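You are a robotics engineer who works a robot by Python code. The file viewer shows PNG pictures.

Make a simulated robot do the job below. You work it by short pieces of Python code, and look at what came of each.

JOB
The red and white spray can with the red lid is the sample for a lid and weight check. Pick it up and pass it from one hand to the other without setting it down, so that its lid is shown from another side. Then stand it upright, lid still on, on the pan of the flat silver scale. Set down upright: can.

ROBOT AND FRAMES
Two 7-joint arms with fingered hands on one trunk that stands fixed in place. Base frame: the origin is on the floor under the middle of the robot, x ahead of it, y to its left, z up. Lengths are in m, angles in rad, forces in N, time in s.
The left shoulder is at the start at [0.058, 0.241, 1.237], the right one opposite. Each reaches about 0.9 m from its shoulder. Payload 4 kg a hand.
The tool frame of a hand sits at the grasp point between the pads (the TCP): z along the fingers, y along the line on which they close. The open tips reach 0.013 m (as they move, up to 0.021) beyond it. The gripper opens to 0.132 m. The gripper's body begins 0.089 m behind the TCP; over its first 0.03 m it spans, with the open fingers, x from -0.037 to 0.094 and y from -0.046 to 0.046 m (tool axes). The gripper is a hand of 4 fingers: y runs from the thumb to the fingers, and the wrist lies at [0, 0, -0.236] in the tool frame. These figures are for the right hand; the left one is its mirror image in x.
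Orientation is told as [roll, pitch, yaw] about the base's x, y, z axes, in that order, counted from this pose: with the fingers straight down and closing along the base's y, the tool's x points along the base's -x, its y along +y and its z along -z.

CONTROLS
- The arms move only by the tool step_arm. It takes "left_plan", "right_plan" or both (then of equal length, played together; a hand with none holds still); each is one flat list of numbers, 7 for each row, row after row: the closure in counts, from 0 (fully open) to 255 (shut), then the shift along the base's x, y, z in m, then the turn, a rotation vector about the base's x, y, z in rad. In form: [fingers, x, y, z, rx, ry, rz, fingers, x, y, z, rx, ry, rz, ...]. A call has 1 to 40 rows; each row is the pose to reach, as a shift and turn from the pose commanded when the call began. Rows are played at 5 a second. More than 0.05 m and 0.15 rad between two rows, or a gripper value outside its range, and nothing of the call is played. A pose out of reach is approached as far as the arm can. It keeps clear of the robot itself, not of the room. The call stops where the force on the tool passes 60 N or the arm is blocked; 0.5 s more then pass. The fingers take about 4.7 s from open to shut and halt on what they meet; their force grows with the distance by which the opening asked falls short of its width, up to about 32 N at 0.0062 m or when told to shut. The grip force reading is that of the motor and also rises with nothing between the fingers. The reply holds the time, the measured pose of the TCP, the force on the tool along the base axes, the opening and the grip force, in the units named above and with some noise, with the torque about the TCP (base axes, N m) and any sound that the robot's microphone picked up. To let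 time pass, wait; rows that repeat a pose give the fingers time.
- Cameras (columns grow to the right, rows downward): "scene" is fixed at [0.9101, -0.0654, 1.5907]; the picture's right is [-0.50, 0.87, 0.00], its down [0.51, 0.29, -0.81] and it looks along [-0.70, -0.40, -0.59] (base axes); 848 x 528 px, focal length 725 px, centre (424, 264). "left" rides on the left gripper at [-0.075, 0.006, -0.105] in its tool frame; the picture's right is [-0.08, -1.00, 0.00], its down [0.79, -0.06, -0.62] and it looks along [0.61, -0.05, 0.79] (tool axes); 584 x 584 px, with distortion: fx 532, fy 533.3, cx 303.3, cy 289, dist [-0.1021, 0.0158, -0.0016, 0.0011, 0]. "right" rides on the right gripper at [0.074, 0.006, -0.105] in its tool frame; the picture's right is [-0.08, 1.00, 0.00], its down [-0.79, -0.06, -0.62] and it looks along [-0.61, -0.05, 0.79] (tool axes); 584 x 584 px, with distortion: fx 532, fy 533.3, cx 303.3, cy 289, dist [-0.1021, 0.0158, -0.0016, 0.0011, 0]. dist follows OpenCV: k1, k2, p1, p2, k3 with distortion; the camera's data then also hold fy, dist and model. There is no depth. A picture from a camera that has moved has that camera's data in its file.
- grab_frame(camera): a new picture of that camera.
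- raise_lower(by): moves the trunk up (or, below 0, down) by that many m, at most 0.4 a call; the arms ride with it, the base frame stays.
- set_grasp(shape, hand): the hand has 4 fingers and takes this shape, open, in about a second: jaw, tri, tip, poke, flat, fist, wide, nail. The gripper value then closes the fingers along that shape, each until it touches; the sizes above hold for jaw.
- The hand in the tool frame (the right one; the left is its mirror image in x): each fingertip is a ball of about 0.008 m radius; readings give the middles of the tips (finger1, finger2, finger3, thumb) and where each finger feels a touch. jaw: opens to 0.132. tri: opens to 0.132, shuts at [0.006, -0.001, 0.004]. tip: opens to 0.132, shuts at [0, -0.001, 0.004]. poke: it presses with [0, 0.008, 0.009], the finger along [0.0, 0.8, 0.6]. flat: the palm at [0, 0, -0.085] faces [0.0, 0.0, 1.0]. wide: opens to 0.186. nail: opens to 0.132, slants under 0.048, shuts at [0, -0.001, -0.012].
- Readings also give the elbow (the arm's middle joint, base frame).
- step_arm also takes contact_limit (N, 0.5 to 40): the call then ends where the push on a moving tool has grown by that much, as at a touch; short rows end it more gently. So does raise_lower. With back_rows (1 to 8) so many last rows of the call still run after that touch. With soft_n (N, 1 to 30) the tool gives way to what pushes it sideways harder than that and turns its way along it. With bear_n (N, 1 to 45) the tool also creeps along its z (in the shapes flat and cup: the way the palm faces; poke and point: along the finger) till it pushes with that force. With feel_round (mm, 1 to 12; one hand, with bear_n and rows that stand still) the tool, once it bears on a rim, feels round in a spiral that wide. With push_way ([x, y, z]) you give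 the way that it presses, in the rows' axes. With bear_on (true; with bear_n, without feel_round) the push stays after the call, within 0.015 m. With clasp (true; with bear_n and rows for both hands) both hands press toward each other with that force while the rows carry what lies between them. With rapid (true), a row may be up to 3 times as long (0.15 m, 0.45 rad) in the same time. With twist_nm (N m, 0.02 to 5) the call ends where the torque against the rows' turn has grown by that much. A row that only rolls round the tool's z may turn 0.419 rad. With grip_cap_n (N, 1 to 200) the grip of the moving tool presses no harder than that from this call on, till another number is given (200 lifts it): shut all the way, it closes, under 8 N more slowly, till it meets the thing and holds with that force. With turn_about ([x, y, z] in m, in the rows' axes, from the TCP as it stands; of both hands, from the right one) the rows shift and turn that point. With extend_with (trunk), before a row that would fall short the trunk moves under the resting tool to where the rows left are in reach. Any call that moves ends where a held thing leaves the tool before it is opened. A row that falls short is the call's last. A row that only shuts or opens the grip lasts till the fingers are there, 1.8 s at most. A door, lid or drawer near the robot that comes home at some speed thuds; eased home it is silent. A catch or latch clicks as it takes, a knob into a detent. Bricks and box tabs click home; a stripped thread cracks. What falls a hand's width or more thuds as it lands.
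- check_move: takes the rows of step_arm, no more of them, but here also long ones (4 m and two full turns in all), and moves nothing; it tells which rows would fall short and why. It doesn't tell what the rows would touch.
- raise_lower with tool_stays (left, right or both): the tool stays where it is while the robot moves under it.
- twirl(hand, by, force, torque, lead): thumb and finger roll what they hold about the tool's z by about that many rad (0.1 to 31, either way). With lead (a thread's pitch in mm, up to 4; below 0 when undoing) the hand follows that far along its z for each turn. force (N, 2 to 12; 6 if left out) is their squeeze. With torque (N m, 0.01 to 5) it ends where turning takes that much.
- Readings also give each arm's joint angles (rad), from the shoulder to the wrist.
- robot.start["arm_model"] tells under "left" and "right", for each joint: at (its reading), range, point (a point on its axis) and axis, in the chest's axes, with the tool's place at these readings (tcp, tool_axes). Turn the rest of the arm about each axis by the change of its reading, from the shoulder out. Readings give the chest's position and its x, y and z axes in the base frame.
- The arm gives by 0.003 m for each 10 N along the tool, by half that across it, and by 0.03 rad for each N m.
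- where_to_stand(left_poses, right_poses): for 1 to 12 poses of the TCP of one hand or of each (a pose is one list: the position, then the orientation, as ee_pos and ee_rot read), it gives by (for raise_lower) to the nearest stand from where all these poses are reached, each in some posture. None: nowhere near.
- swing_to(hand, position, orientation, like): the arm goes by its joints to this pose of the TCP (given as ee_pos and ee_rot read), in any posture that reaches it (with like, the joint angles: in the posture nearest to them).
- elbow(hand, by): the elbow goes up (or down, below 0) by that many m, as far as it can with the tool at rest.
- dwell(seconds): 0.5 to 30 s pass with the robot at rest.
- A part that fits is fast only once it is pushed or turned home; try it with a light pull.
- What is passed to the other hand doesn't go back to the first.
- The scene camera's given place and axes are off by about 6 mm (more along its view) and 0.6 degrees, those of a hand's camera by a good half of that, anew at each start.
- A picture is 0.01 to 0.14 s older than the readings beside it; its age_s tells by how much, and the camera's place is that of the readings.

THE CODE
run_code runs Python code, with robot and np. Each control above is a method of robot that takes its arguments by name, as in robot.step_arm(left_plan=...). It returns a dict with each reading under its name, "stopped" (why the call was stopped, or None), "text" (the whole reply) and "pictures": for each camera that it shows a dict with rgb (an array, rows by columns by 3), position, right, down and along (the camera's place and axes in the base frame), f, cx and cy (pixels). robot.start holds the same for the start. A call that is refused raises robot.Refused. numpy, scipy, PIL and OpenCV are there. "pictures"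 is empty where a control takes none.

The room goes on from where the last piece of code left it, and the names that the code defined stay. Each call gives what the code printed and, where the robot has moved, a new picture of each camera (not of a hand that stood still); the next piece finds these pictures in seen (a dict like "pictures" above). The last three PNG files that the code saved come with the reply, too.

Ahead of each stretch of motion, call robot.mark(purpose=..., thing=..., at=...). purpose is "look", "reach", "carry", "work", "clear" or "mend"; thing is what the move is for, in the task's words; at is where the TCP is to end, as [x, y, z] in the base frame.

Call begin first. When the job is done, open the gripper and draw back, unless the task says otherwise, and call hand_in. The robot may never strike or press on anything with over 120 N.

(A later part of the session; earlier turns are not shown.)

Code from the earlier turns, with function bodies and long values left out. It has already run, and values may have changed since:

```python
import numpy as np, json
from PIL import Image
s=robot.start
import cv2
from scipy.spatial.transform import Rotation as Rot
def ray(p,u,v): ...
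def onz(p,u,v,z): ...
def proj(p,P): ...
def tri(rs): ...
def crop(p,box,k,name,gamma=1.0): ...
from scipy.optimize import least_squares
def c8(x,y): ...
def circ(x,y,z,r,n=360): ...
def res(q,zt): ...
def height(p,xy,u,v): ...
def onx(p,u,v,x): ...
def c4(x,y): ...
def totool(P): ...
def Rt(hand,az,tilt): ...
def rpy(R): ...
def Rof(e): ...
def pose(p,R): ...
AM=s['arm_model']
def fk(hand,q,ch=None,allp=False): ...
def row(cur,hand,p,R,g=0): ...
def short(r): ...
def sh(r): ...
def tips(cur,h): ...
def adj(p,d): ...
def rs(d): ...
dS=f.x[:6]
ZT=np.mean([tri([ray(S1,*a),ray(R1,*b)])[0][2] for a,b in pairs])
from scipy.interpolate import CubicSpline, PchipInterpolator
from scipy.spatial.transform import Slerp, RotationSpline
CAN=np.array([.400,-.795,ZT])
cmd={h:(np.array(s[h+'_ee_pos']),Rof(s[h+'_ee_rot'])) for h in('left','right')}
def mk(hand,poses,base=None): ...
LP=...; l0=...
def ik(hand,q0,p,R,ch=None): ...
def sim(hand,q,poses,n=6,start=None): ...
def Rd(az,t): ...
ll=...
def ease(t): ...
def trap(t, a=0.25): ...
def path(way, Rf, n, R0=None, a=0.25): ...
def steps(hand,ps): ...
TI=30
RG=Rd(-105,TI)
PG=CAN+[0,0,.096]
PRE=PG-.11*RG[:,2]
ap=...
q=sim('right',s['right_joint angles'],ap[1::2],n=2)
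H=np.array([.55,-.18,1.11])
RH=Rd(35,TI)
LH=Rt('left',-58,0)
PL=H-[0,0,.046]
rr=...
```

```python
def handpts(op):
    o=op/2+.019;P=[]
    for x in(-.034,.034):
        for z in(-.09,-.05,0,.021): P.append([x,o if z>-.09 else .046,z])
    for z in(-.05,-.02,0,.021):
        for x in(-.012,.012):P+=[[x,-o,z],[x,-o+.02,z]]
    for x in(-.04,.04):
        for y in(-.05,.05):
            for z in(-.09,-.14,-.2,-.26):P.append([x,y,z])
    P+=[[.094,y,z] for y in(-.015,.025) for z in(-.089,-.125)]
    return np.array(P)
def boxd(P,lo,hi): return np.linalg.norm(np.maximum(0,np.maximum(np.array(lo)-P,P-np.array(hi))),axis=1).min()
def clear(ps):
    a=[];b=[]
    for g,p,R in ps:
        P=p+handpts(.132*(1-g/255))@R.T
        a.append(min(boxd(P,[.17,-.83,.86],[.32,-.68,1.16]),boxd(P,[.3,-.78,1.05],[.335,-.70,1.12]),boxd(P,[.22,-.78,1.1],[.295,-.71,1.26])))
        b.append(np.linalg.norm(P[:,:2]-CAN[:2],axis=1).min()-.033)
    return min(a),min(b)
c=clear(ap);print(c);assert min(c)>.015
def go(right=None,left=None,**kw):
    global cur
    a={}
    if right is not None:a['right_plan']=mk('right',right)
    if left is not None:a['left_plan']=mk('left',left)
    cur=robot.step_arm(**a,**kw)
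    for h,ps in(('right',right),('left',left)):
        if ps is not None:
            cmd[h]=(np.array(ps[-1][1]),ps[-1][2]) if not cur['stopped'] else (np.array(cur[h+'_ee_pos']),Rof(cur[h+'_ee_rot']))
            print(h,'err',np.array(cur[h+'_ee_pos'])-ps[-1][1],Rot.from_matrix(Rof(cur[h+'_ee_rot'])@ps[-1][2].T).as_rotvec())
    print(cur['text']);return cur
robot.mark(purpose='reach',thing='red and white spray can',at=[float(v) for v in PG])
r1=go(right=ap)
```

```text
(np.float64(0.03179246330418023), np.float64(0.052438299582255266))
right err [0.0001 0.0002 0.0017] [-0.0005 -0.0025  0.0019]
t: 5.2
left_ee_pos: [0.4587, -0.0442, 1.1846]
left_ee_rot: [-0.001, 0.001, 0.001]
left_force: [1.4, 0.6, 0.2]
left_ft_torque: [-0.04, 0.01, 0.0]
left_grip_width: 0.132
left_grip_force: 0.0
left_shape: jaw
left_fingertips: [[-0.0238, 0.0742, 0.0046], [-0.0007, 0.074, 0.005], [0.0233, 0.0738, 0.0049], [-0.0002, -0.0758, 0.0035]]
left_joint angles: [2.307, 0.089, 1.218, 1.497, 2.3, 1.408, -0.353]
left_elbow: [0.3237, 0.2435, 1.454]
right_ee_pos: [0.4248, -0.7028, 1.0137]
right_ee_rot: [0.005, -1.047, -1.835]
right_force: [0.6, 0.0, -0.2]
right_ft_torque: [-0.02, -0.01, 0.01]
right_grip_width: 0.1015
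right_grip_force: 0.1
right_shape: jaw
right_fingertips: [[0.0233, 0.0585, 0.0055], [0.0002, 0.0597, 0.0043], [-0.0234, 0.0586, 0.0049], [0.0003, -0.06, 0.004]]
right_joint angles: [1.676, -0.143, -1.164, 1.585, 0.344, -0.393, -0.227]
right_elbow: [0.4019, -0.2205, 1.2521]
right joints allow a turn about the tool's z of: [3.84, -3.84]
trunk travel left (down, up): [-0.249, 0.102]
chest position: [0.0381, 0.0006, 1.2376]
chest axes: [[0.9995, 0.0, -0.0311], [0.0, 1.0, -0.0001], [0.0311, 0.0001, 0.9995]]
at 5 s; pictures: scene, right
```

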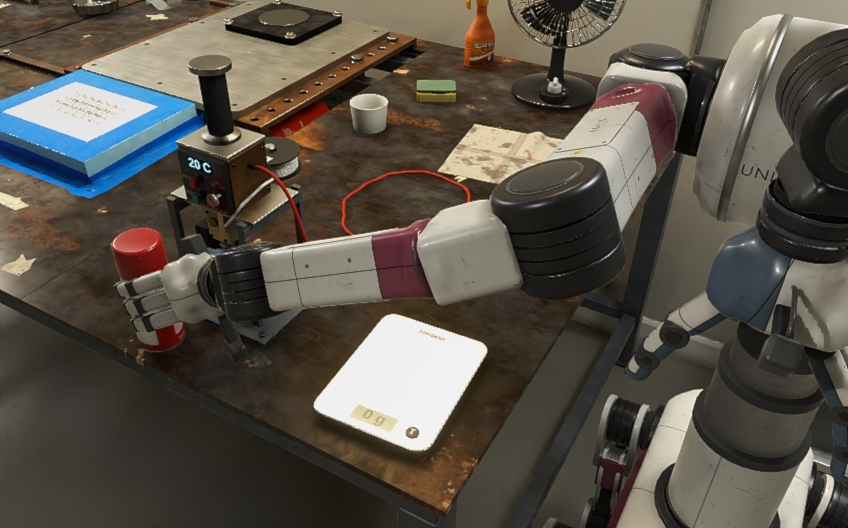

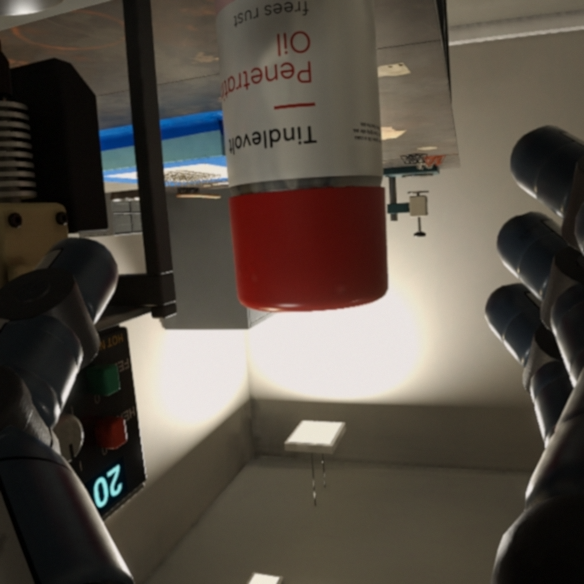

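```python
Rp=seen['right'];S_1=seen['scene']
def overlay(p,curves,name,box=None,k=2,gamma=.8):
    a=(255*(p['rgb']/255.)**gamma).astype(np.uint8)
    box=box or (0,0,a.shape[1],a.shape[0])
    a=cv2.resize(a[box[1]:box[3],box[0]:box[2]],None,fx=k,fy=k,interpolation=cv2.INTER_CUBIC)
    for C in curves:
        for u,v in (proj(p,C)-box[:2]+.5)*k: cv2.circle(a,(int(u),int(v)),1,(0,255,0),-1)
    Image.fromarray(a).save(name)
edges=[(215.5,5),(221,80),(228.5,170),(373.5,5),(377.5,80),(382,165)]
def resR(q):
    o=[]
    for u in edges:
        O,d=ray(Rp,*u);n=np.array([-d[1],d[0]]);n/=np.linalg.norm(n);o.append(abs(n@(q[:2]-O[:2]))-.033)
    return o
f=least_squares(resR,CAN[:2]);print(f.x,f.fun)
O=Rp['position'];n=(O[:2]-f.x)/np.linalg.norm(O[:2]-f.x)
print('seam',height(Rp,f.x+.033*n,306,187),'top',height(Rp,f.x+.031*n,313,310))
overlay(Rp,[circ(*f.x,ZT+h,.033,90) for h in(.07,.096,.129,.174)],'r.png')
```

```text
[ 0.3976 -0.8047] [-0.      0.0001 -0.      0.0002 -0.     -0.0002]
seam [ 0.4068 -0.773   0.991 ] top [ 0.4057 -0.7748  1.0378]
at 5 s; pictures: r.png
```

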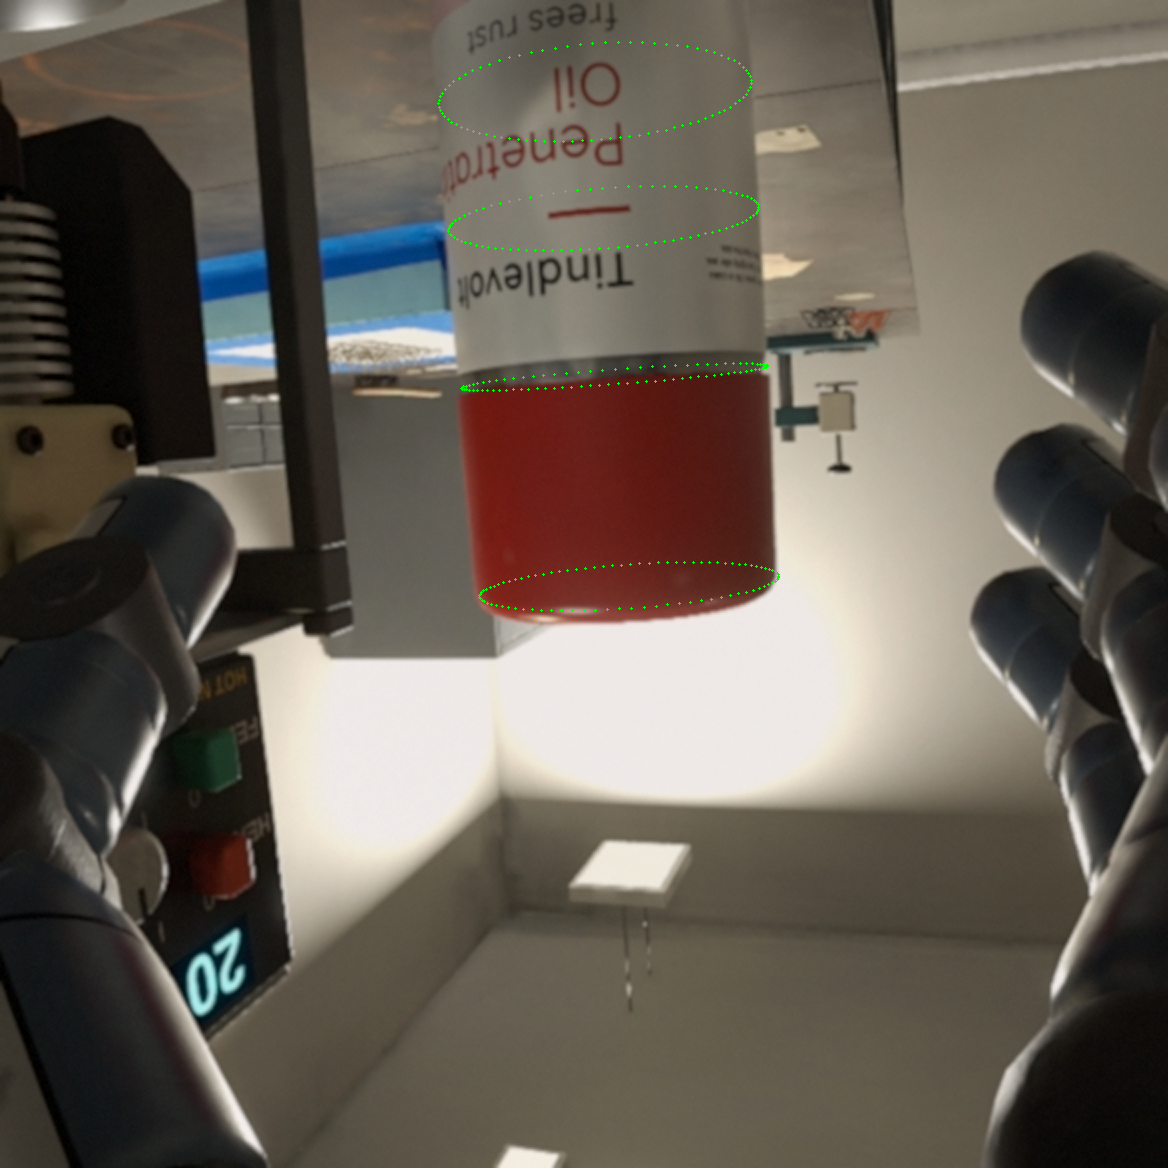

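```python
def ball(p,c,r=.008):
    d=c-p['position'];d/=np.linalg.norm(d);a=np.cross(d,[0,0,1.]);a/=np.linalg.norm(a);b=np.cross(d,a);t=np.linspace(0,6.28,40)[:,None]
    return c+r*(np.cos(t)*a+np.sin(t)*b)
tp=tips(r1,'right')
overlay(Rp,[ball(Rp,c) for c in tp],'r.png',gamma=.6)
Sa=adj(S_1,dS)
overlay(Sa,[ball(Sa,c) for c in tp]+[circ(*f.x,z,.033,90) for z in(ZT,1.038)],'s.png',box=(90,210,260,370),k=7,gamma=.7)
```

```text
at 5 s; pictures: r.png, s.png
```

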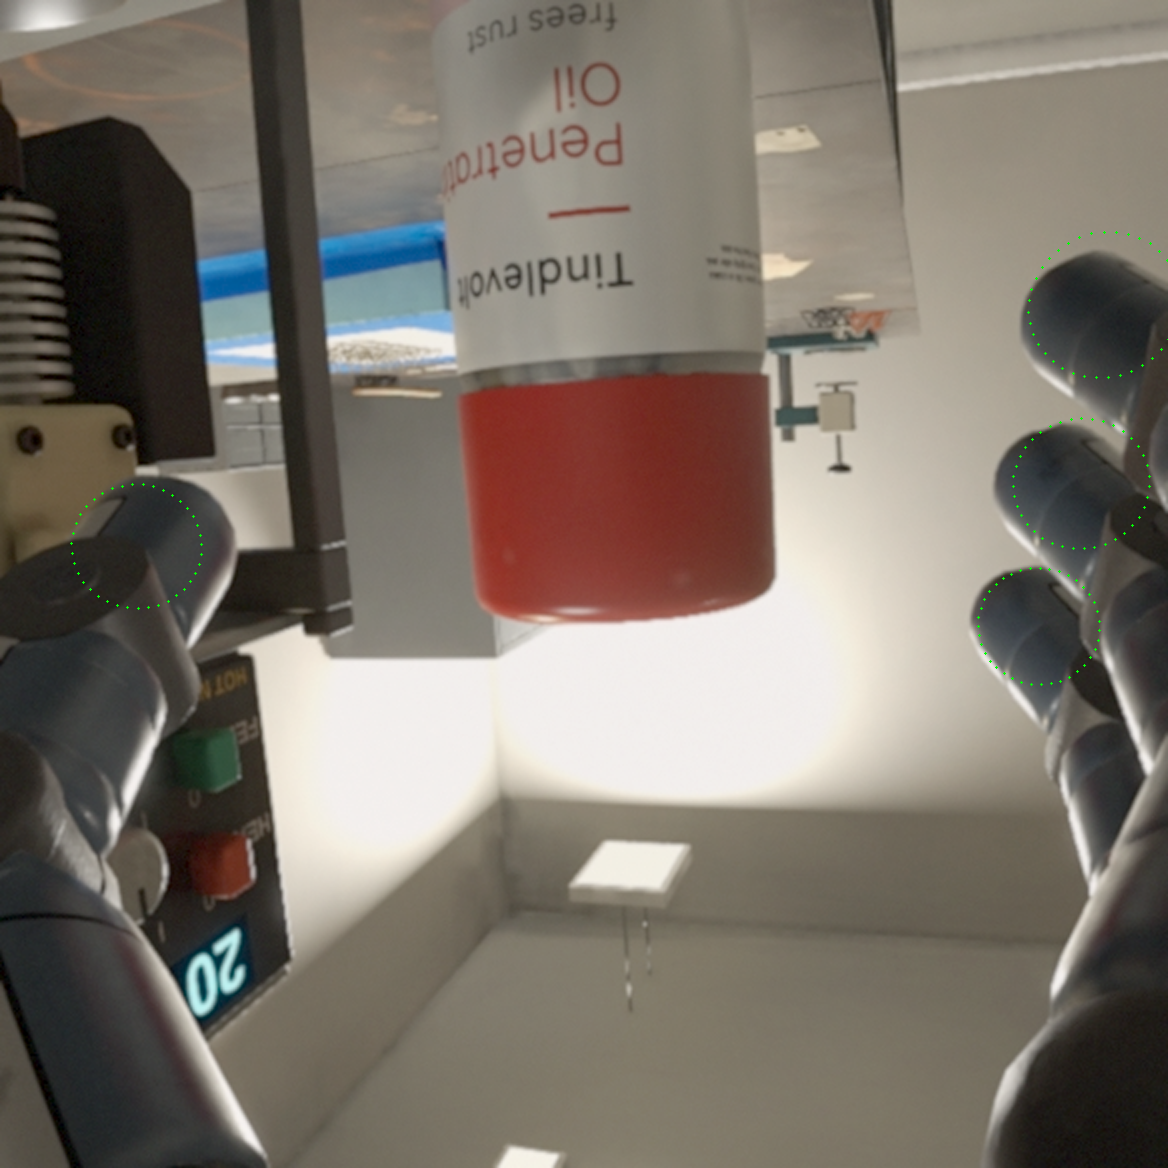

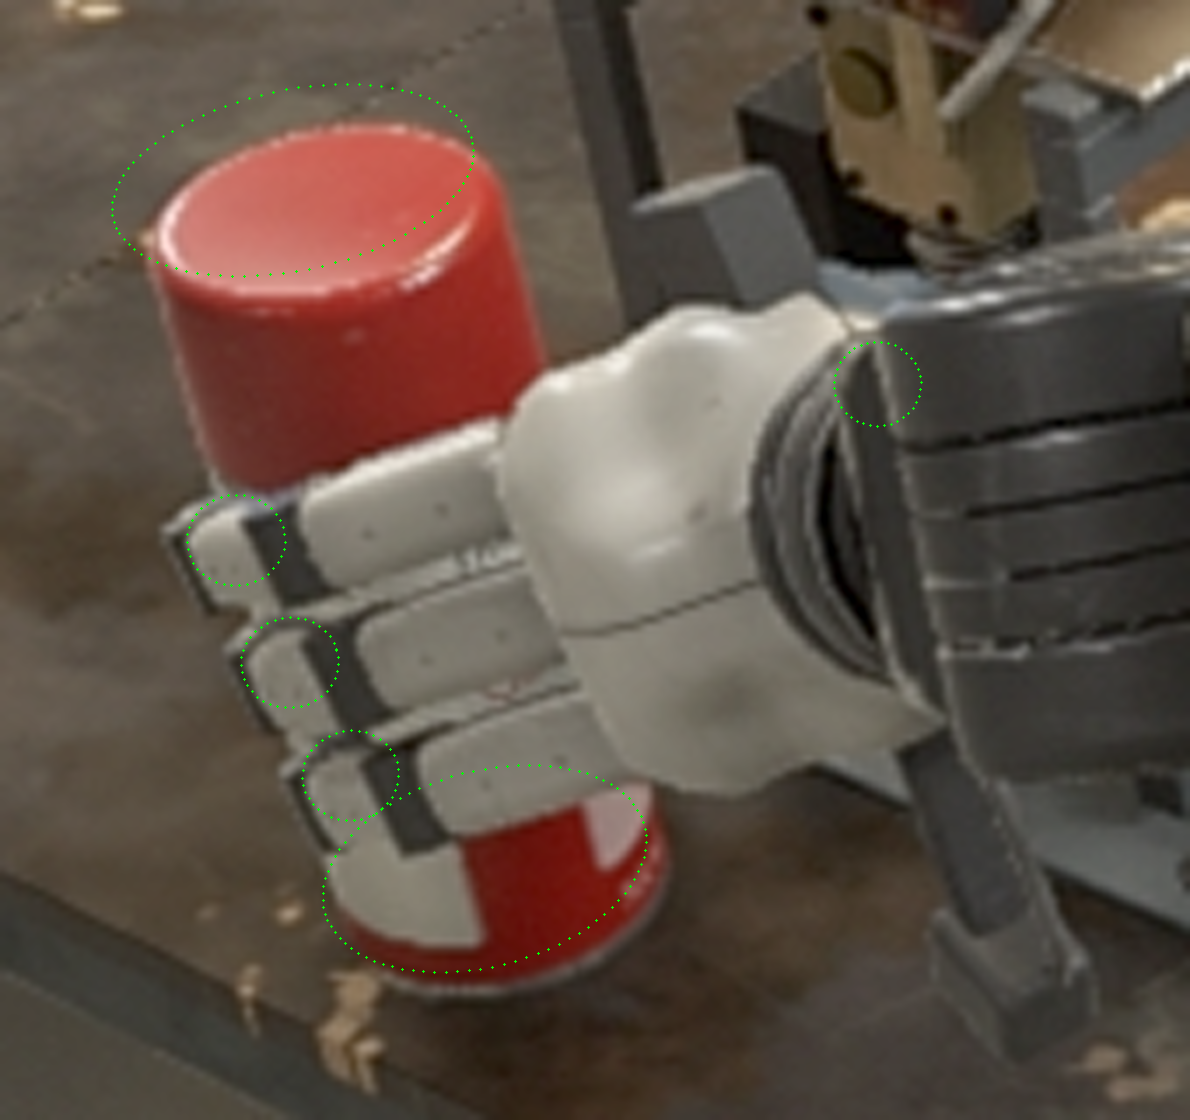

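```python
CAN=np.array([.399,-.798,ZT]);PG=np.array([.3978,-.803,.954])
inn=path([[62,*cmd['right'][0],-105,TI],[66,*PG,-105,TI]],Rd,8,a=.45)
print(clear(inn),steps('right',inn))
r2=go(right=inn)
```

```text
(np.float64(0.005936655145599157), np.float64(0.014790397592652535)) [0.027 0.   ]
right err [-0.0015  0.0004  0.0003] [-0.0005 -0.0025  0.0019]
t: 7.3
left_ee_pos: [0.4588, -0.0443, 1.1846]
left_ee_rot: [-0.001, 0.001, 0.001]
left_force: [0.7, 0.6, 0.0]
left_ft_torque: [0.0, 0.01, -0.01]
left_grip_width: 0.132
left_grip_force: 0.0
left_shape: jaw
left_fingertips: [[-0.0238, 0.0742, 0.0046], [-0.0007, 0.074, 0.005], [0.0233, 0.0738, 0.0049], [-0.0002, -0.0758, 0.0035]]
left_joint angles: [2.306, 0.089, 1.218, 1.497, 2.3, 1.408, -0.353]
left_elbow: [0.3237, 0.2435, 1.454]
right_ee_pos: [0.3963, -0.8026, 0.9543]
right_ee_rot: [0.005, -1.047, -1.835]
right_force: [0.4, 0.7, -0.6]
right_ft_torque: [0.0, 0.0, 0.0]
right_grip_width: 0.0987
right_grip_force: 0.1
right_shape: jaw
right_fingertips: [[0.023, 0.0561, 0.0052], [0.0002, 0.0576, 0.0054], [-0.0231, 0.0574, 0.0046], [-0.0003, -0.059, 0.0024]]
right_joint angles: [1.536, 0.152, -1.138, 1.318, 0.335, -0.33, -0.211]
right_elbow: [0.3955, -0.3184, 1.2027]
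right joints allow a turn about the tool's z of: [3.665, -3.84]
trunk travel left (down, up): [-0.249, 0.102]
chest position: [0.0382, 0.0004, 1.2376]
chest axes: [[0.9995, 0.0, -0.0312], [0.0, 1.0, 0.0], [0.0312, 0.0, 0.9995]]
at 7 s; pictures: scene, right
```

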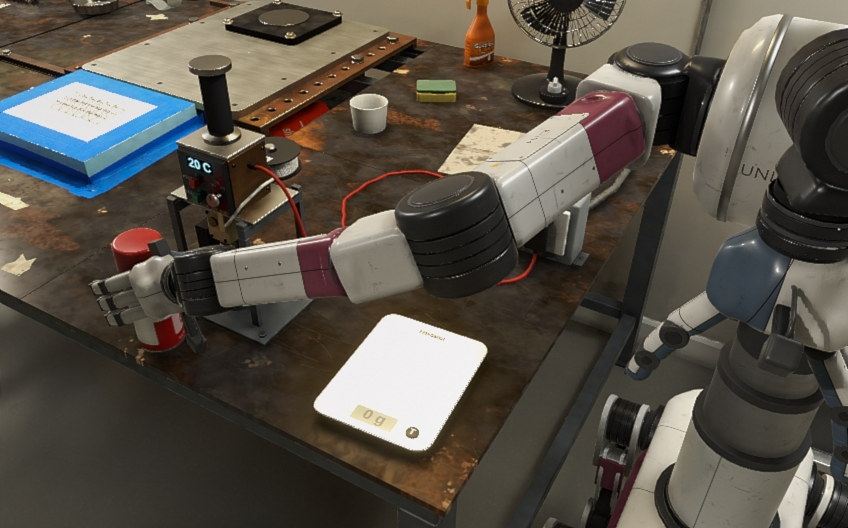

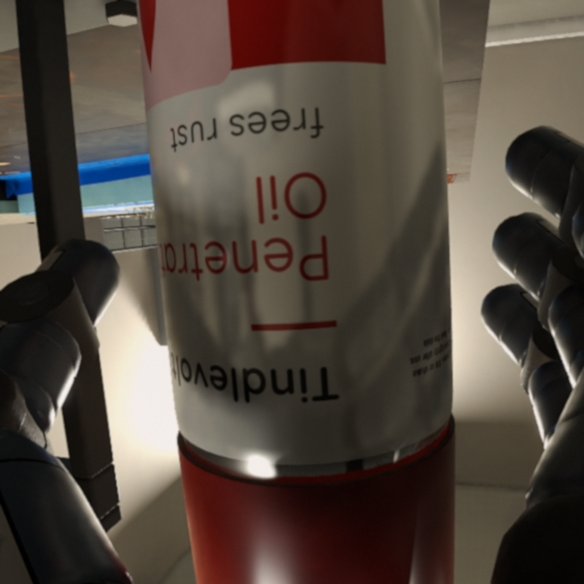

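```python
Rp2=seen['right']
edges2=[(139,10),(148,140),(160,280),(176,415),(439,10),(445,140),(450,280),(452,400)]
def resE(q,sets):
    o=[]
    for p,E in sets:
        for u in E:
            O,d=ray(p,*u);n=np.array([-d[1],d[0]]);n/=np.linalg.norm(n);o.append(abs(n@(q[:2]-O[:2]))-q[2])
    return o
f=least_squares(resE,[*CAN[:2],.033],args=([(Rp,edges),(Rp2,edges2)],));print(f.x,np.abs(f.fun).max())
off=np.r_[f.x[:2],r2['right_ee_pos'][2]]-r2['right_ee_pos'];print('can axis in tool',off@RG)
assert np.linalg.norm(off)<.012
r3=go(right=[(255,*cmd['right'])],grip_cap_n=22)
```

```text
[ 0.4011 -0.7905  0.0308] 0.0010007200531493947
can axis in tool [ 0.0064  0.0015 -0.0112]
Traceback (most recent call last):
  File "code18", line 12, in <module>
    assert np.linalg.norm(off)<.012
           ^^^^^^^^^^^^^^^^^^^^^^^^
AssertionError
at 7 s; pictures: none, as the robot has not moved
```

```python
for a,b in[((274.3,107),(251.5,327.3)),((314.5,104),(336,324)),((306,187),(315,478))]:
    print(tri([ray(Rp,*a),ray(Rp2,*b)]))
for rr_ in(.0325,.033):
    f=least_squares(lambda q:resE(np.r_[q,rr_],[(Rp2,edges2)]),CAN[:2]);print(rr_,f.x,f.fun)
overlay(Rp2,[circ(*f.x,z,.033,180) for z in(.90,.92,.94,.96,.991)],'r.png',gamma=.6)
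```

```text
(array([ 0.399 , -0.7642,  0.9622]), [np.float64(0.0007510426591157309), np.float64(0.0007510426591157749)])
(array([ 0.413 , -0.7682,  0.9625]), [np.float64(0.0004769273113571522), np.float64(0.00047692731135716925)])
(array([ 0.4079, -0.7666,  0.9913]), [np.float64(0.0007559751725652358), np.float64(0.0007559751725653259)])
0.0325 [ 0.3986 -0.7965] [-0.0005 -0.0001  0.0003  0.0002  0.0002  0.0001 -0.     -0.0003]
0.033 [ 0.3981 -0.7983] [-0.0005 -0.0001  0.0003  0.0002  0.0002  0.0001 -0.     -0.0003]
at 7 s; pictures: r.png
```

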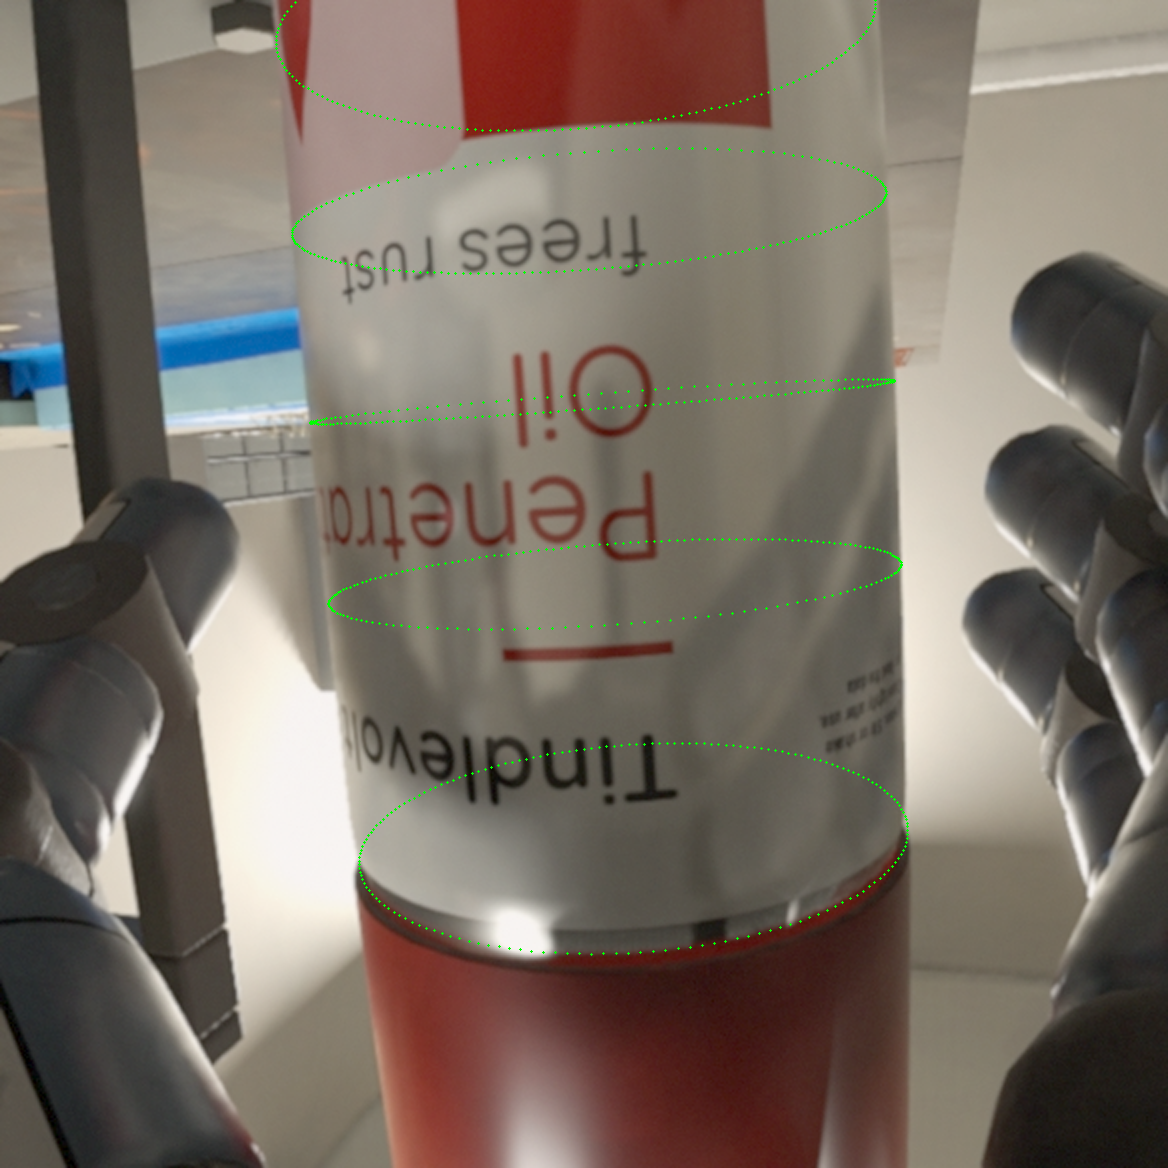

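```python
CAN=np.array([.3985,-.797,ZT])
r3=go(right=[(255,*cmd['right'])],grip_cap_n=22)
```

```text
right err [-0.0016  0.0005  0.0006] [-0.0006 -0.0029  0.0028]
t: 10.1
left_ee_pos: [0.4587, -0.0441, 1.1846]
left_ee_rot: [-0.001, 0.001, 0.001]
left_force: [-0.5, 0.4, -0.1]
left_mean force: [0.12, 0.03, -0.17]
left_ft_torque: [-0.02, -0.01, -0.04]
left_grip_width: 0.132
left_grip_force: 0.1
left_shape: jaw
left_fingertips: [[-0.0238, 0.0742, 0.0046], [-0.0007, 0.074, 0.005], [0.0233, 0.0738, 0.0049], [-0.0002, -0.0758, 0.0035]]
left_joint angles: [2.306, 0.089, 1.218, 1.497, 2.3, 1.408, -0.353]
left_elbow: [0.3237, 0.2435, 1.454]
right_ee_pos: [0.3962, -0.8025, 0.9546]
right_ee_rot: [0.006, -1.047, -1.835]
right_force: [-1.2, -0.4, 0.9]
right_mean force: [-0.23, -0.17, 0.07]
right_ft_torque: [0.05, 0.0, 0.0]
right_grip_width: 0.0508
right_grip_force: 21.7
right_shape: jaw
right_fingertips: [[0.0227, 0.038, 0.0053], [-0.0003, 0.0351, 0.0047], [-0.0228, 0.0256, 0.0051], [0.0002, -0.0345, 0.0025]]
right_touch: [[0.0232, 0.0335, 0.0053], [0.0011, 0.0289, 0.0023], [-0.0211, 0.0224, 0.0001], [0.0004, -0.0307, -0.0024]]
right_joint angles: [1.538, 0.152, -1.136, 1.319, 0.335, -0.328, -0.213]
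right_elbow: [0.3895, -0.3199, 1.2022]
right joints allow a turn about the tool's z of: [3.665, -3.84]
trunk travel left (down, up): [-0.249, 0.102]
chest position: [0.0381, 0.0006, 1.2376]
chest axes: [[0.9995, 0.0, -0.031], [0.0, 1.0, -0.0001], [0.031, 0.0001, 0.9995]]
at 10 s; pictures: scene, right
```

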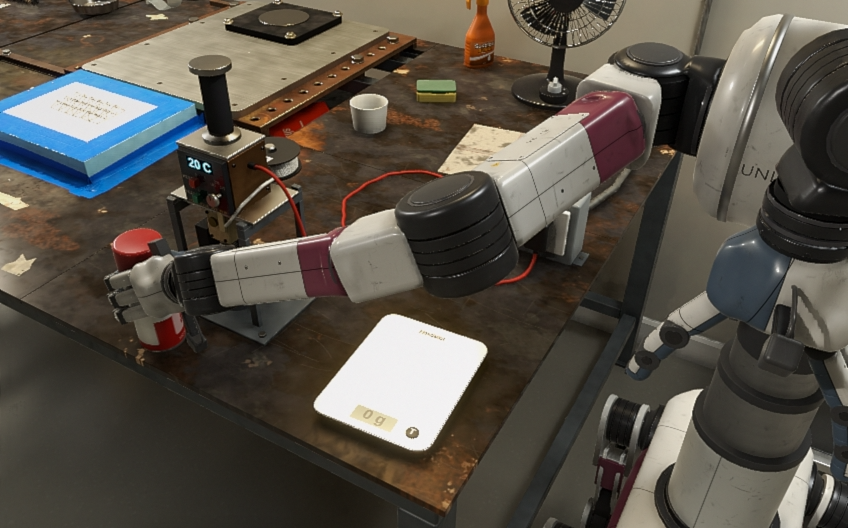

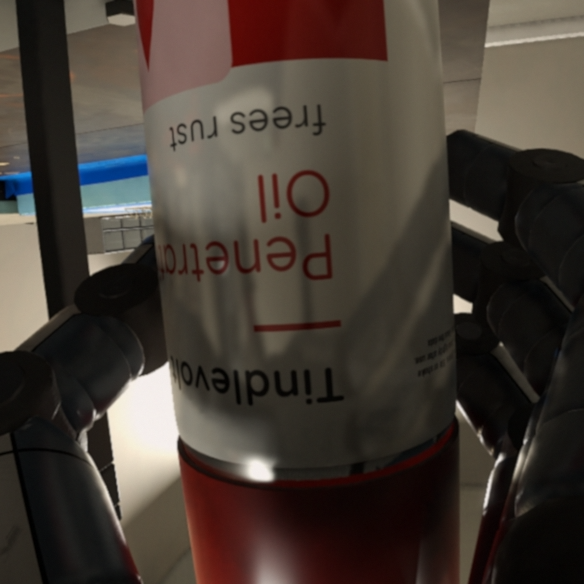

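```python
H=np.array([.55,-.18,1.11])
robot.mark(purpose='carry',thing='red and white spray can',at=[float(v) for v in H])
up=path([[255,*cmd['right'][0],-105,TI],[255,*(cmd['right'][0]+[.002,.002,.02]),-105,TI],[255,*(cmd['right'][0]+[.014,.014,.05]),-105,TI]],Rd,5,a=.45)
r4=go(right=up)
```

```text
right err [-0.0001 -0.0002  0.0018] [-0.0041 -0.0005  0.0022]
t: 11.5
left_ee_pos: [0.459, -0.0447, 1.1844]
left_ee_rot: [-0.001, 0.001, 0.001]
left_force: [0.2, 1.2, 0.2]
left_ft_torque: [0.03, 0.02, 0.02]
left_grip_width: 0.132
left_grip_force: 0.0
left_shape: jaw
left_fingertips: [[-0.0238, 0.0742, 0.0046], [-0.0007, 0.074, 0.005], [0.0233, 0.0738, 0.0049], [-0.0002, -0.0758, 0.0035]]
left_joint angles: [2.306, 0.089, 1.218, 1.497, 2.3, 1.408, -0.353]
left_elbow: [0.3237, 0.2435, 1.454]
right_ee_pos: [0.4117, -0.7892, 1.0058]
right_ee_rot: [0.003, -1.051, -1.833]
right_force: [0.9, -0.2, -3.5]
right_ft_torque: [-0.09, 0.05, 0.03]
right_grip_width: 0.0385
right_grip_force: 22.0
right_shape: jaw
right_fingertips: [[0.0222, 0.0308, 0.0048], [0.0002, 0.0245, 0.0051], [-0.0227, 0.0189, 0.0033], [0.0009, -0.026, 0.002]]
right_touch: [[0.0239, 0.0283, -0.0002], [0.0017, 0.0242, -0.0022], [-0.0217, 0.0343, -0.0254], [0.0012, -0.0285, -0.0186]]
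right_joint angles: [1.646, 0.101, -1.162, 1.379, 0.3, -0.367, -0.253]
right_elbow: [0.3994, -0.3039, 1.2395]
right joints allow a turn about the tool's z of: [3.84, -3.665]
trunk travel left (down, up): [-0.249, 0.102]
chest position: [0.0384, 0.0, 1.2375]
chest axes: [[0.9995, 0.0, -0.0314], [0.0, 1.0, 0.0004], [0.0314, -0.0004, 0.9995]]
at 11 s; pictures: scene, right
```

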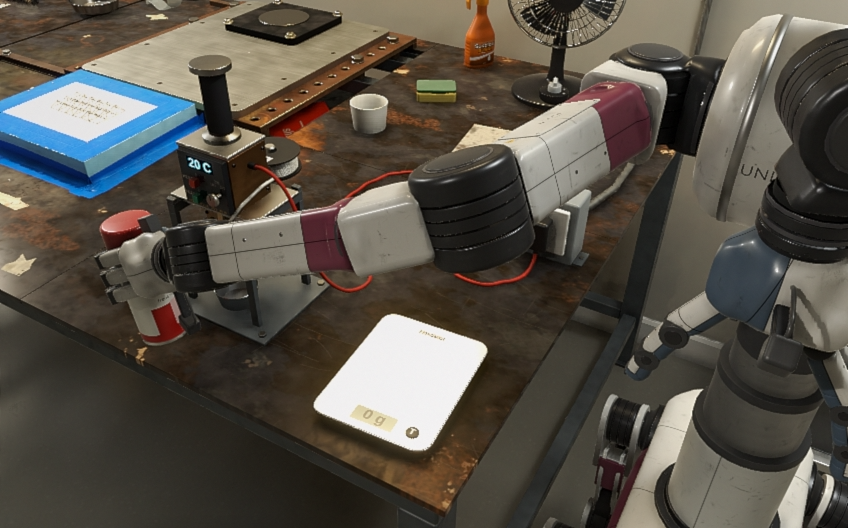

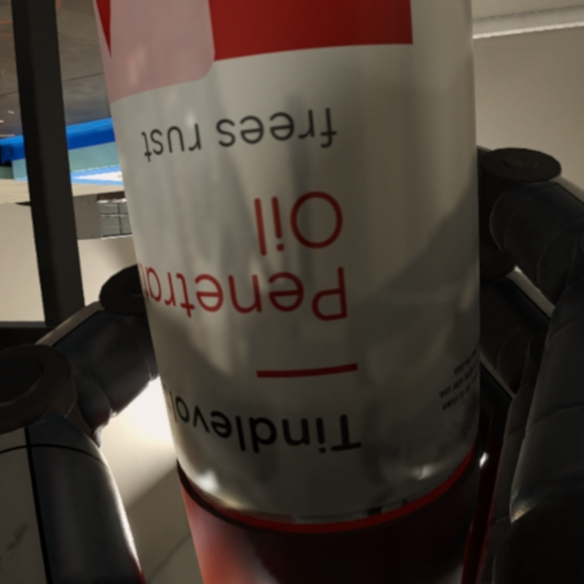

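```python
Ra=seen['right'];g=robot.grab_frame(camera='right');Rb=g['pictures']['right'];print(g['text'])
print(np.abs(Ra['rgb'].astype(int)-Rb['rgb']).mean(),np.abs(r4['pictures']['right']['rgb'].astype(int)-Rb['rgb']).mean() if 'right' in r4['pictures'] else None)
def cyl(p,E1,E2,r=.0325):
    ns=[]
    for E in(E1,E2):
        D=np.array([ray(p,*u)[1] for u in E]);ns.append((np.linalg.svd(D)[2][-1],D.mean(0)))
    mid=ns[0][1]+ns[1][1];n1,n2=[n*np.sign(n@mid) for n,_ in ns]
    a=np.cross(n1,n2);a/=np.linalg.norm(a);a*=np.sign(a[2])
    c=np.linalg.solve(np.array([n1,n2,a]),[r,r,0])+p['position'];return c,a
def oncyl(p,u,c,a,r=.0325):
    o,d=ray(p,*u);w=o-c;wp=w-(w@a)*a;dp=d-(d@a)*a
    A,B,C=dp@dp,2*wp@dp,wp@wp-r*r;t=(-B-np.sqrt(max(B*B-4*A*C,0)))/2/A;return (o+t*d-c)@a
def ring(c,a,r=.0325,n=120):
    u=np.cross(a,[1,0,0]);u/=np.linalg.norm(u);v=np.cross(a,u);t=np.linspace(0,6.283,n)[:,None];return c+r*(np.cos(t)*u+np.sin(t)*v)
def snap(p,E,w=5):
    G=cv2.GaussianBlur(p['rgb'].astype(float),(0,0),1.2);o=[]
    for u,v in E:
        u=int(u);d=np.linalg.norm(G[v,u-w+1:u+w+2]-G[v,u-w-1:u+w],axis=1);o.append((u-w+int(d.argmax()),v))
    return o
E1=snap(Rb,[(93,10),(104,90),(119,180),(135,255),(164,400),(174,445)]);E2=snap(Rb,[(470,10),(473,60),(476,130)])+[(479,300),(477,430)]
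print(E1,E2)
c,a=cyl(Rb,E1,E2);hs=oncyl(Rb,(308,371),c,a)
base=c+a*(hs-(.9623-ZT));print('base',base,'axis',a,np.degrees(np.arccos(a[2])))
Rr=Rof(r4['right_ee_rot']);Tr=np.array(r4['right_ee_pos'])
bt=(base-Tr)@Rr;at=a@Rr;print('tool',bt,at,'at x=0',bt-at*bt[0]/at[0],-bt[0]/at[0])
overlay(Rb,[ring(base+a*h) for h in(.04,.06,.08,.1,.13)],'r.png',gamma=.55)
Sa=adj(seen['scene'],dS);overlay(Sa,[ring(base+a*h) for h in(0,.175)],'s.png',box=(80,190,260,370),k=6,gamma=.7)
```

```text
taken
3.9543681975980483 None
[(98, 10), (107, 90), (122, 180), (135, 255), (165, 400), (174, 445)] [(471, 10), (473, 60), (475, 130), (479, 300), (477, 430)]
base [ 0.4211 -0.7571  0.9093] axis [-0.0101 -0.1359  0.9907] 7.833705883116578
tool [0.1004 0.0007 0.019 ] [-0.9263  0.0267 -0.3758] at x=0 [-0.      0.0036 -0.0218] 0.10834949658500635
Traceback (most recent call last):
  File "code22", line 27, in <module>
    overlay(Rb,[ring(base+a*h) for h in(.04,.06,.08,.1,.13)],'r.png',gamma=.55)
                ~~~~^^^^^^^^^^
TypeError: ring() missing 1 required positional argument: 'a'
at 11 s; pictures: none, as the robot has not moved
```

```python
ga,gb=[cv2.cvtColor(p['rgb'],cv2.COLOR_RGB2GRAY).astype(np.float32)[90:470,170:450] for p in(Ra,Rb)]
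print(cv2.phaseCorrelate(ga,gb),Ra['age_s'],Rb['age_s'])
overlay(Rb,[ring(base+a*h,a) for h in(.04,.06,.08,.1,.13)],'r.png',gamma=.55)
Sa=adj(seen['scene'],dS);overlay(Sa,[ring(base+a*h,a) for h in(0,.175)],'s.png',box=(80,190,260,370),k=6,gamma=.7)
```

```text
((-0.015653785196121817, 0.003098280176715207), 1.0203360205999128) 0.108 0.108
at 11 s; pictures: r.png, s.png
```

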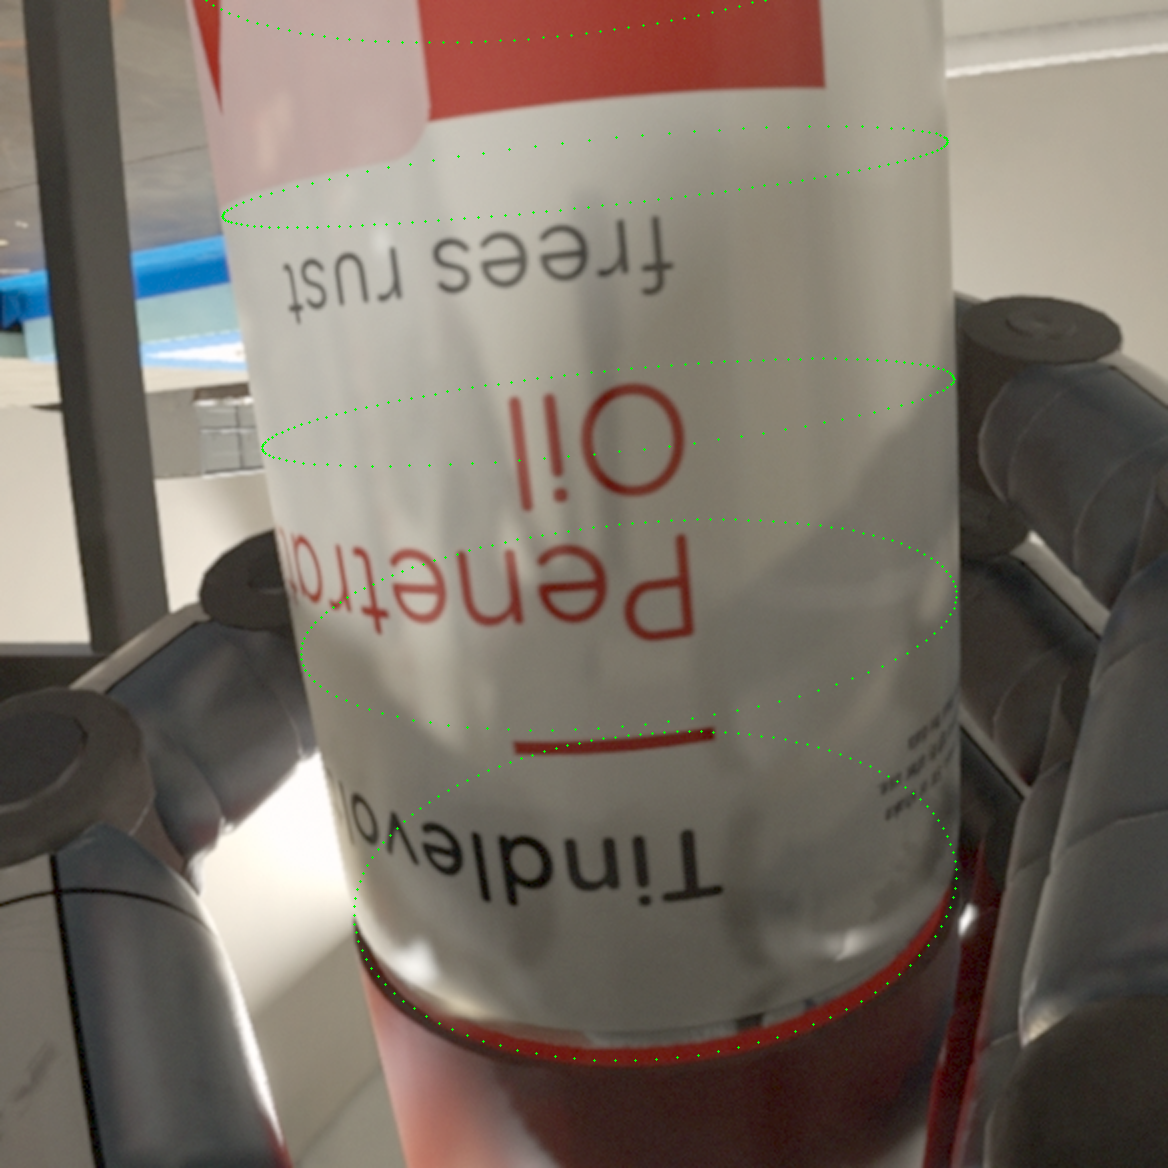

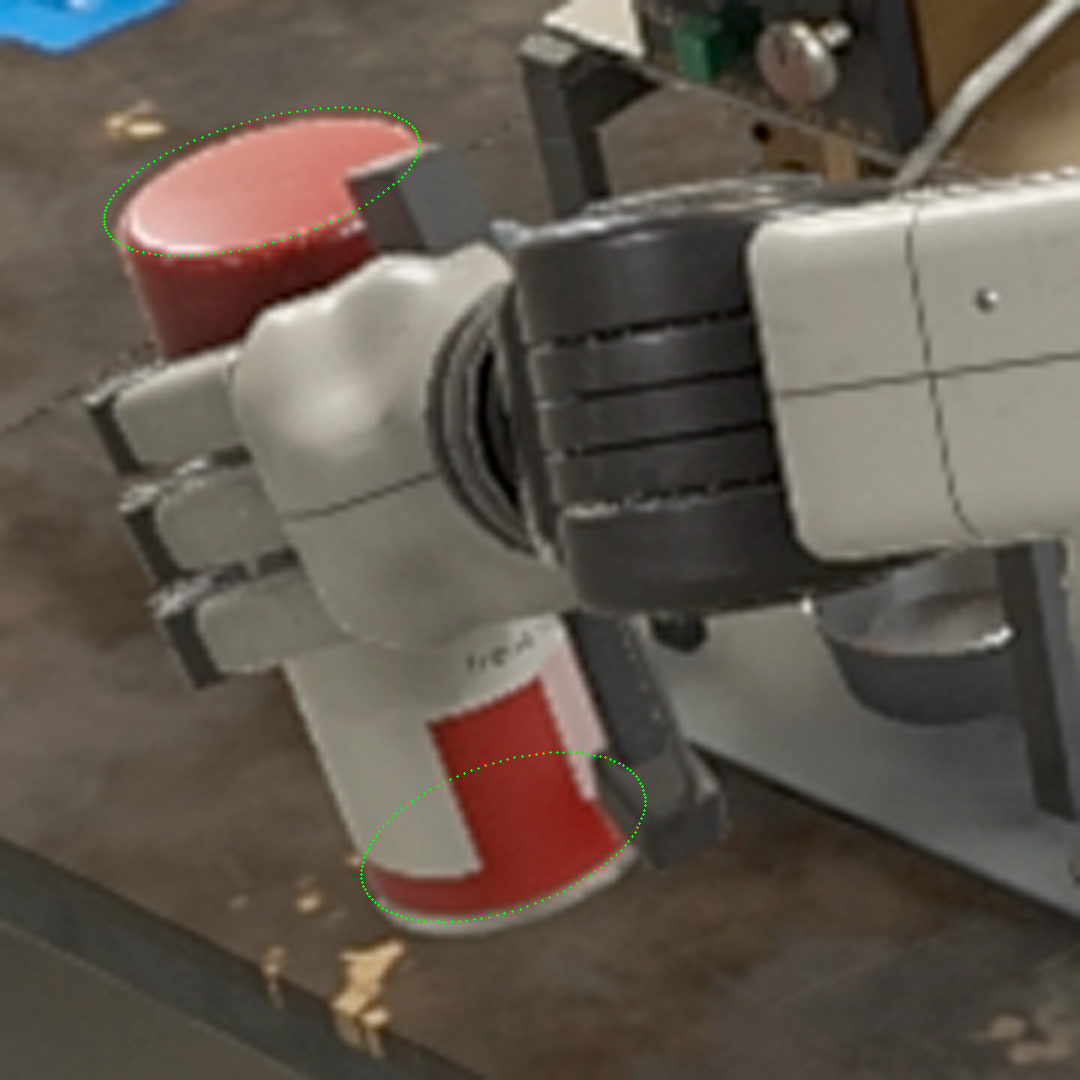

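```python
tc=np.array(r4['right_touch'])
f=least_squares(lambda q:[np.linalg.norm(np.cross(t-[0,*q],at))-.0325 for t in tc],[0,-.025]);print(f.x,f.fun)
ct=np.array([0,*f.x]);bt=ct-at*.111
def finger(tip,base,L=(.048,.033,.024),sg=1):
    def ch(q):
        an=np.cumsum([q[0],-q[1],-q[1]*.9]);P=[np.array(base)]
        for l,t in zip(L,an):P.append(P[-1]+l*np.array([np.sin(t),np.cos(t)]))
        return np.array(P)
    q=least_squares(lambda q:ch(q)[-1]-tip,[.6,.5],bounds=([-1,0],[2,2])).x;P=ch(q);P[:,0]*=sg;return P
def spheres(hand,ty,thy):
    S=[]
    for x,y in zip((.023,0,-.023),ty):
        P=finger([y,.005],[.033,-.091])
        for i in range(3):
            for t in np.linspace(0,1,6):S.append([x,*(P[i]+(P[i+1]-P[i])*t),.011 if i<2 else .0105-.0025*t])
    P=finger([thy,.003],[.025,-.095],(.056,.032,.024),-1)
    for i in range(3):
        for t in np.linspace(0,1,6):S.append([0,*(P[i]+(P[i+1]-P[i])*t),.014 if i<2 else .0125-.003*t])
    for x in np.linspace(-.03,.03,5):
        for y in np.linspace(-.036,.036,6):
            for z in(-.095,-.11,-.13,-.16,-.2,-.24):S.append([x,y,z,.01 if z>-.15 else .02])
    S+=[[.074,.006,-.112,.026],[.05,.006,-.125,.014]]
    S=np.array(S)
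    if hand=='left':S[:,0]*=-1
    return S
def gap(A,pa,Ra_,B,pb,Rb_):
    PA=pa+A[:,:3]@Ra_.T;PB=pb+B[:,:3]@Rb_.T
    return (np.linalg.norm(PA[:,None]-PB[None],axis=2)-A[:,3:]-B[:,3]).min()
Rcl=spheres('right',[.031,.0245,.019],.026);Rop=spheres('right',[.055]*3,.057)
Lop=spheres('left',[.055]*3,.057);Lcl=spheres('left',[.039]*3,.04)
def upright(R,at):
    a=R@at;v=np.cross(a,[0,0,1.]);return Rot.from_rotvec(v/np.linalg.norm(v)*np.arccos(a[2])).as_matrix()@R
RH=upright(Rd(35,22),at);B=RH@bt
for hl in(.045,.05,.055):
  for al in(80,90,100,110,120,135,150):
    LH=Rt('left',35-al,0);pl=B+[0,0,hl]
    g1=min(gap(Rcl,0,RH,Lop,pl-d*LH[:,2],LH) for d in(0,.02,.04,.06))
    g2=gap(Rcl,0,RH,Lcl,pl,LH)
    g3=min(gap(Rop,-d*RH[:,2],RH,Lcl,pl,LH) for d in(0,.02,.04,.06))
    print(hl,al,np.round([g1,g2,g3],4))
```

```text
[ 0.0029 -0.0293] [-0.0006  0.0002  0.0006  0.0001]
0.045 80 [0.0071 0.0076 0.0036]
0.045 90 [0.0113 0.0124 0.0088]
0.045 100 [0.0189 0.0178 0.0146]
0.045 110 [0.019  0.0148 0.0146]
0.045 120 [0.0164 0.013  0.013 ]
0.045 135 [0.0157 0.0118 0.0148]
0.045 150 [0.0151 0.0121 0.0162]
0.05 80 [0.0043 0.0062 0.0018]
0.05 90 [0.0087 0.0112 0.0074]
0.05 100 [0.0166 0.0137 0.0138]
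0.05 110 [0.015  0.0102 0.0138]
0.05 120 [0.012  0.0081 0.0131]
0.05 135 [0.0113 0.0068 0.0147]
0.05 150 [0.0103 0.0072 0.0117]
0.055 80 [0.0018 0.0058 0.0011]
0.055 90 [0.0065 0.0103 0.0069]
0.055 100 [0.0147 0.0098 0.0135]
0.055 110 [0.0113 0.0057 0.0135]
0.055 120 [0.0079 0.0032 0.013 ]
0.055 135 [0.007  0.0019 0.0101]
0.055 150 [0.0055 0.0024 0.007 ]
at 11 s; pictures: none, as the robot has not moved
```

```python
AZR,AZL,HL=38,-64,.049
H=np.array([.56,-.175,1.125]);RH=upright(Rd(AZR,22),at);Kc=Rd(AZR,22).T@RH
def Ru(az,t): return Rd(az,t)@Kc
def Rl(az,t): return Rt('left',az,t)
LH=Rl(AZL,0);PL=H+RH@bt+[0,0,HL];LPRE=PL-.11*LH[:,2];print(PL,LPRE)
N=28
car=path([[255,*cmd['right'][0],-105,22],[255,.49,-.72,1.06,-88,22],[255,.60,-.45,1.11,-25,22],[255,*H,AZR,22]],Ru,N,cmd['right'][1])
lap=path([[0,*cmd['left'][0],0,90],[55,*LPRE,AZL,0]],Rl,N,cmd['left'][1])
print(steps('right',car),steps('left',lap),clear([(130,p,R) for g,p,R in car])[0],min(gap(Rcl,a[1],a[2],Lop,b[1],b[2]) for a,b in zip(car,lap)))
LP=Rl(-90,0)
rr=[(255,H,RH),(70,H-.09*RH[:,2],RH)]+[(70,[.52,-.50,1.22],Ru(20,22))]*3
ll=[(55,PL,LH),(255,PL,LH),(255,PL,LH),(255,[.29,-.413,.97],LP),(255,[.29,-.413,.925],LP)]
print(robot.check_move(right_plan=mk('right',car+rr),left_plan=mk('left',lap+ll))['text'])
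q=sim('right',r4['right_joint angles'],car[3::4]+rr[1:3],n=3)
q=sim('left',r4['left_joint angles'],lap[3::4]+ll[2:],n=3)
```

```text
[ 0.537  -0.1897  1.0741] [ 0.4888 -0.0908  1.0741]
[0.034 0.126] [0.006 0.092] 0.036491178073648656 0.06341334302470852
every row is in reach
left fingertips at the last pose, as now bent (base frame): [[0.363, -0.419, 0.949], [0.363, -0.419, 0.926], [0.363, -0.419, 0.903], [0.213, -0.418, 0.926]]
right fingertips at the last pose, as now bent (base frame): [[0.505, -0.472, 1.198], [0.516, -0.475, 1.219], [0.525, -0.479, 1.241], [0.531, -0.524, 1.219]]
[ 0.439  -0.7691  1.0245] [ 1.71  0.04 -1.15  1.44  0.28 -0.31 -0.3 ] 0.0 elbow [ 0.4  -0.28  1.26]
[ 0.5162 -0.6805  1.0728] [ 1.93 -0.17 -1.03  1.72  0.18  0.04 -0.42] 0.0 elbow [ 0.39 -0.21  1.33]
[ 0.577  -0.5617  1.0973] [ 2.12 -0.31 -0.84  1.99 -0.02  0.49 -0.49] 0.0 elbow [ 0.36 -0.16  1.39]
[ 0.6   -0.438  1.111] [ 2.24 -0.39 -0.75  2.18 -0.27  0.95 -0.55] 0.0 elbow [ 0.33 -0.13  1.41]
[ 0.5942 -0.3151  1.1203] [ 2.32 -0.4  -0.67  2.27 -0.54  1.3  -0.71] 0.0 elbow [ 0.32 -0.12  1.43]
[ 0.5703 -0.2032  1.1248] [ 2.39 -0.4  -0.56  2.26 -0.82  1.47 -0.87] 0.0 elbow [ 0.3  -0.12  1.45]
[ 0.56  -0.175  1.125] [ 2.41 -0.4  -0.52  2.26 -0.89  1.49 -0.91] 0.0 elbow [ 0.3  -0.12  1.45]
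[ 0.4948 -0.2271  1.1588] [ 2.5  -0.31 -0.7   2.41 -1.13  1.62 -0.99] 0.0 elbow [ 0.28 -0.15  1.48]
[ 0.52 -0.5   1.22] [ 2.47  0.13 -1.12  1.92 -1.33  1.58 -0.69] 0.0 elbow [ 0.29 -0.31  1.48]
[ 0.4601 -0.0463  1.1797] [ 2.32  0.1   1.22  1.56  2.24  1.35 -0.36] 0.0 elbow [0.32 0.25 1.46]
[ 0.4653 -0.0543  1.1607] [ 2.39  0.13  1.18  1.81  1.97  1.1  -0.29] 0.0 elbow [0.31 0.26 1.47]
[ 0.471  -0.0631  1.1397] [ 2.41  0.19  1.11  2.08  1.47  0.85 -0.05] 0.0 elbow [0.3  0.28 1.48]
[ 0.4767 -0.072   1.1186] [2.21 0.32 1.09 2.27 0.72 0.87 0.23] 0.0 elbow [0.34 0.32 1.42]
[ 0.4824 -0.0809  1.0976] [1.87 0.49 1.09 2.3  0.02 0.82 0.27] 0.0 elbow [0.37 0.38 1.31]
[ 0.4875 -0.0888  1.0788] [ 1.48  0.63  1.24  2.15 -0.65  0.55  0.43] 0.0 elbow [0.35 0.42 1.19]
[ 0.4888 -0.0908  1.0741] [ 1.35  0.65  1.34  2.09 -0.87  0.45  0.54] 0.0 elbow [0.34 0.43 1.16]
[ 0.537  -0.1897  1.0741] [ 1.37  0.34  1.37  1.78 -0.79  0.44  0.55] 0.0 elbow [0.38 0.33 1.15]
[ 0.29  -0.413  0.97 ] [ 0.99 -0.24  1.32  1.38 -1.34  0.25  0.78] 0.0002 elbow [0.32 0.13 1.04]
[ 0.29  -0.413  0.925] [ 0.98 -0.28  1.19  1.25 -1.61  0.36  1.11] 0.0 elbow [0.31 0.12 1.04]
at 11 s; pictures: scene
```

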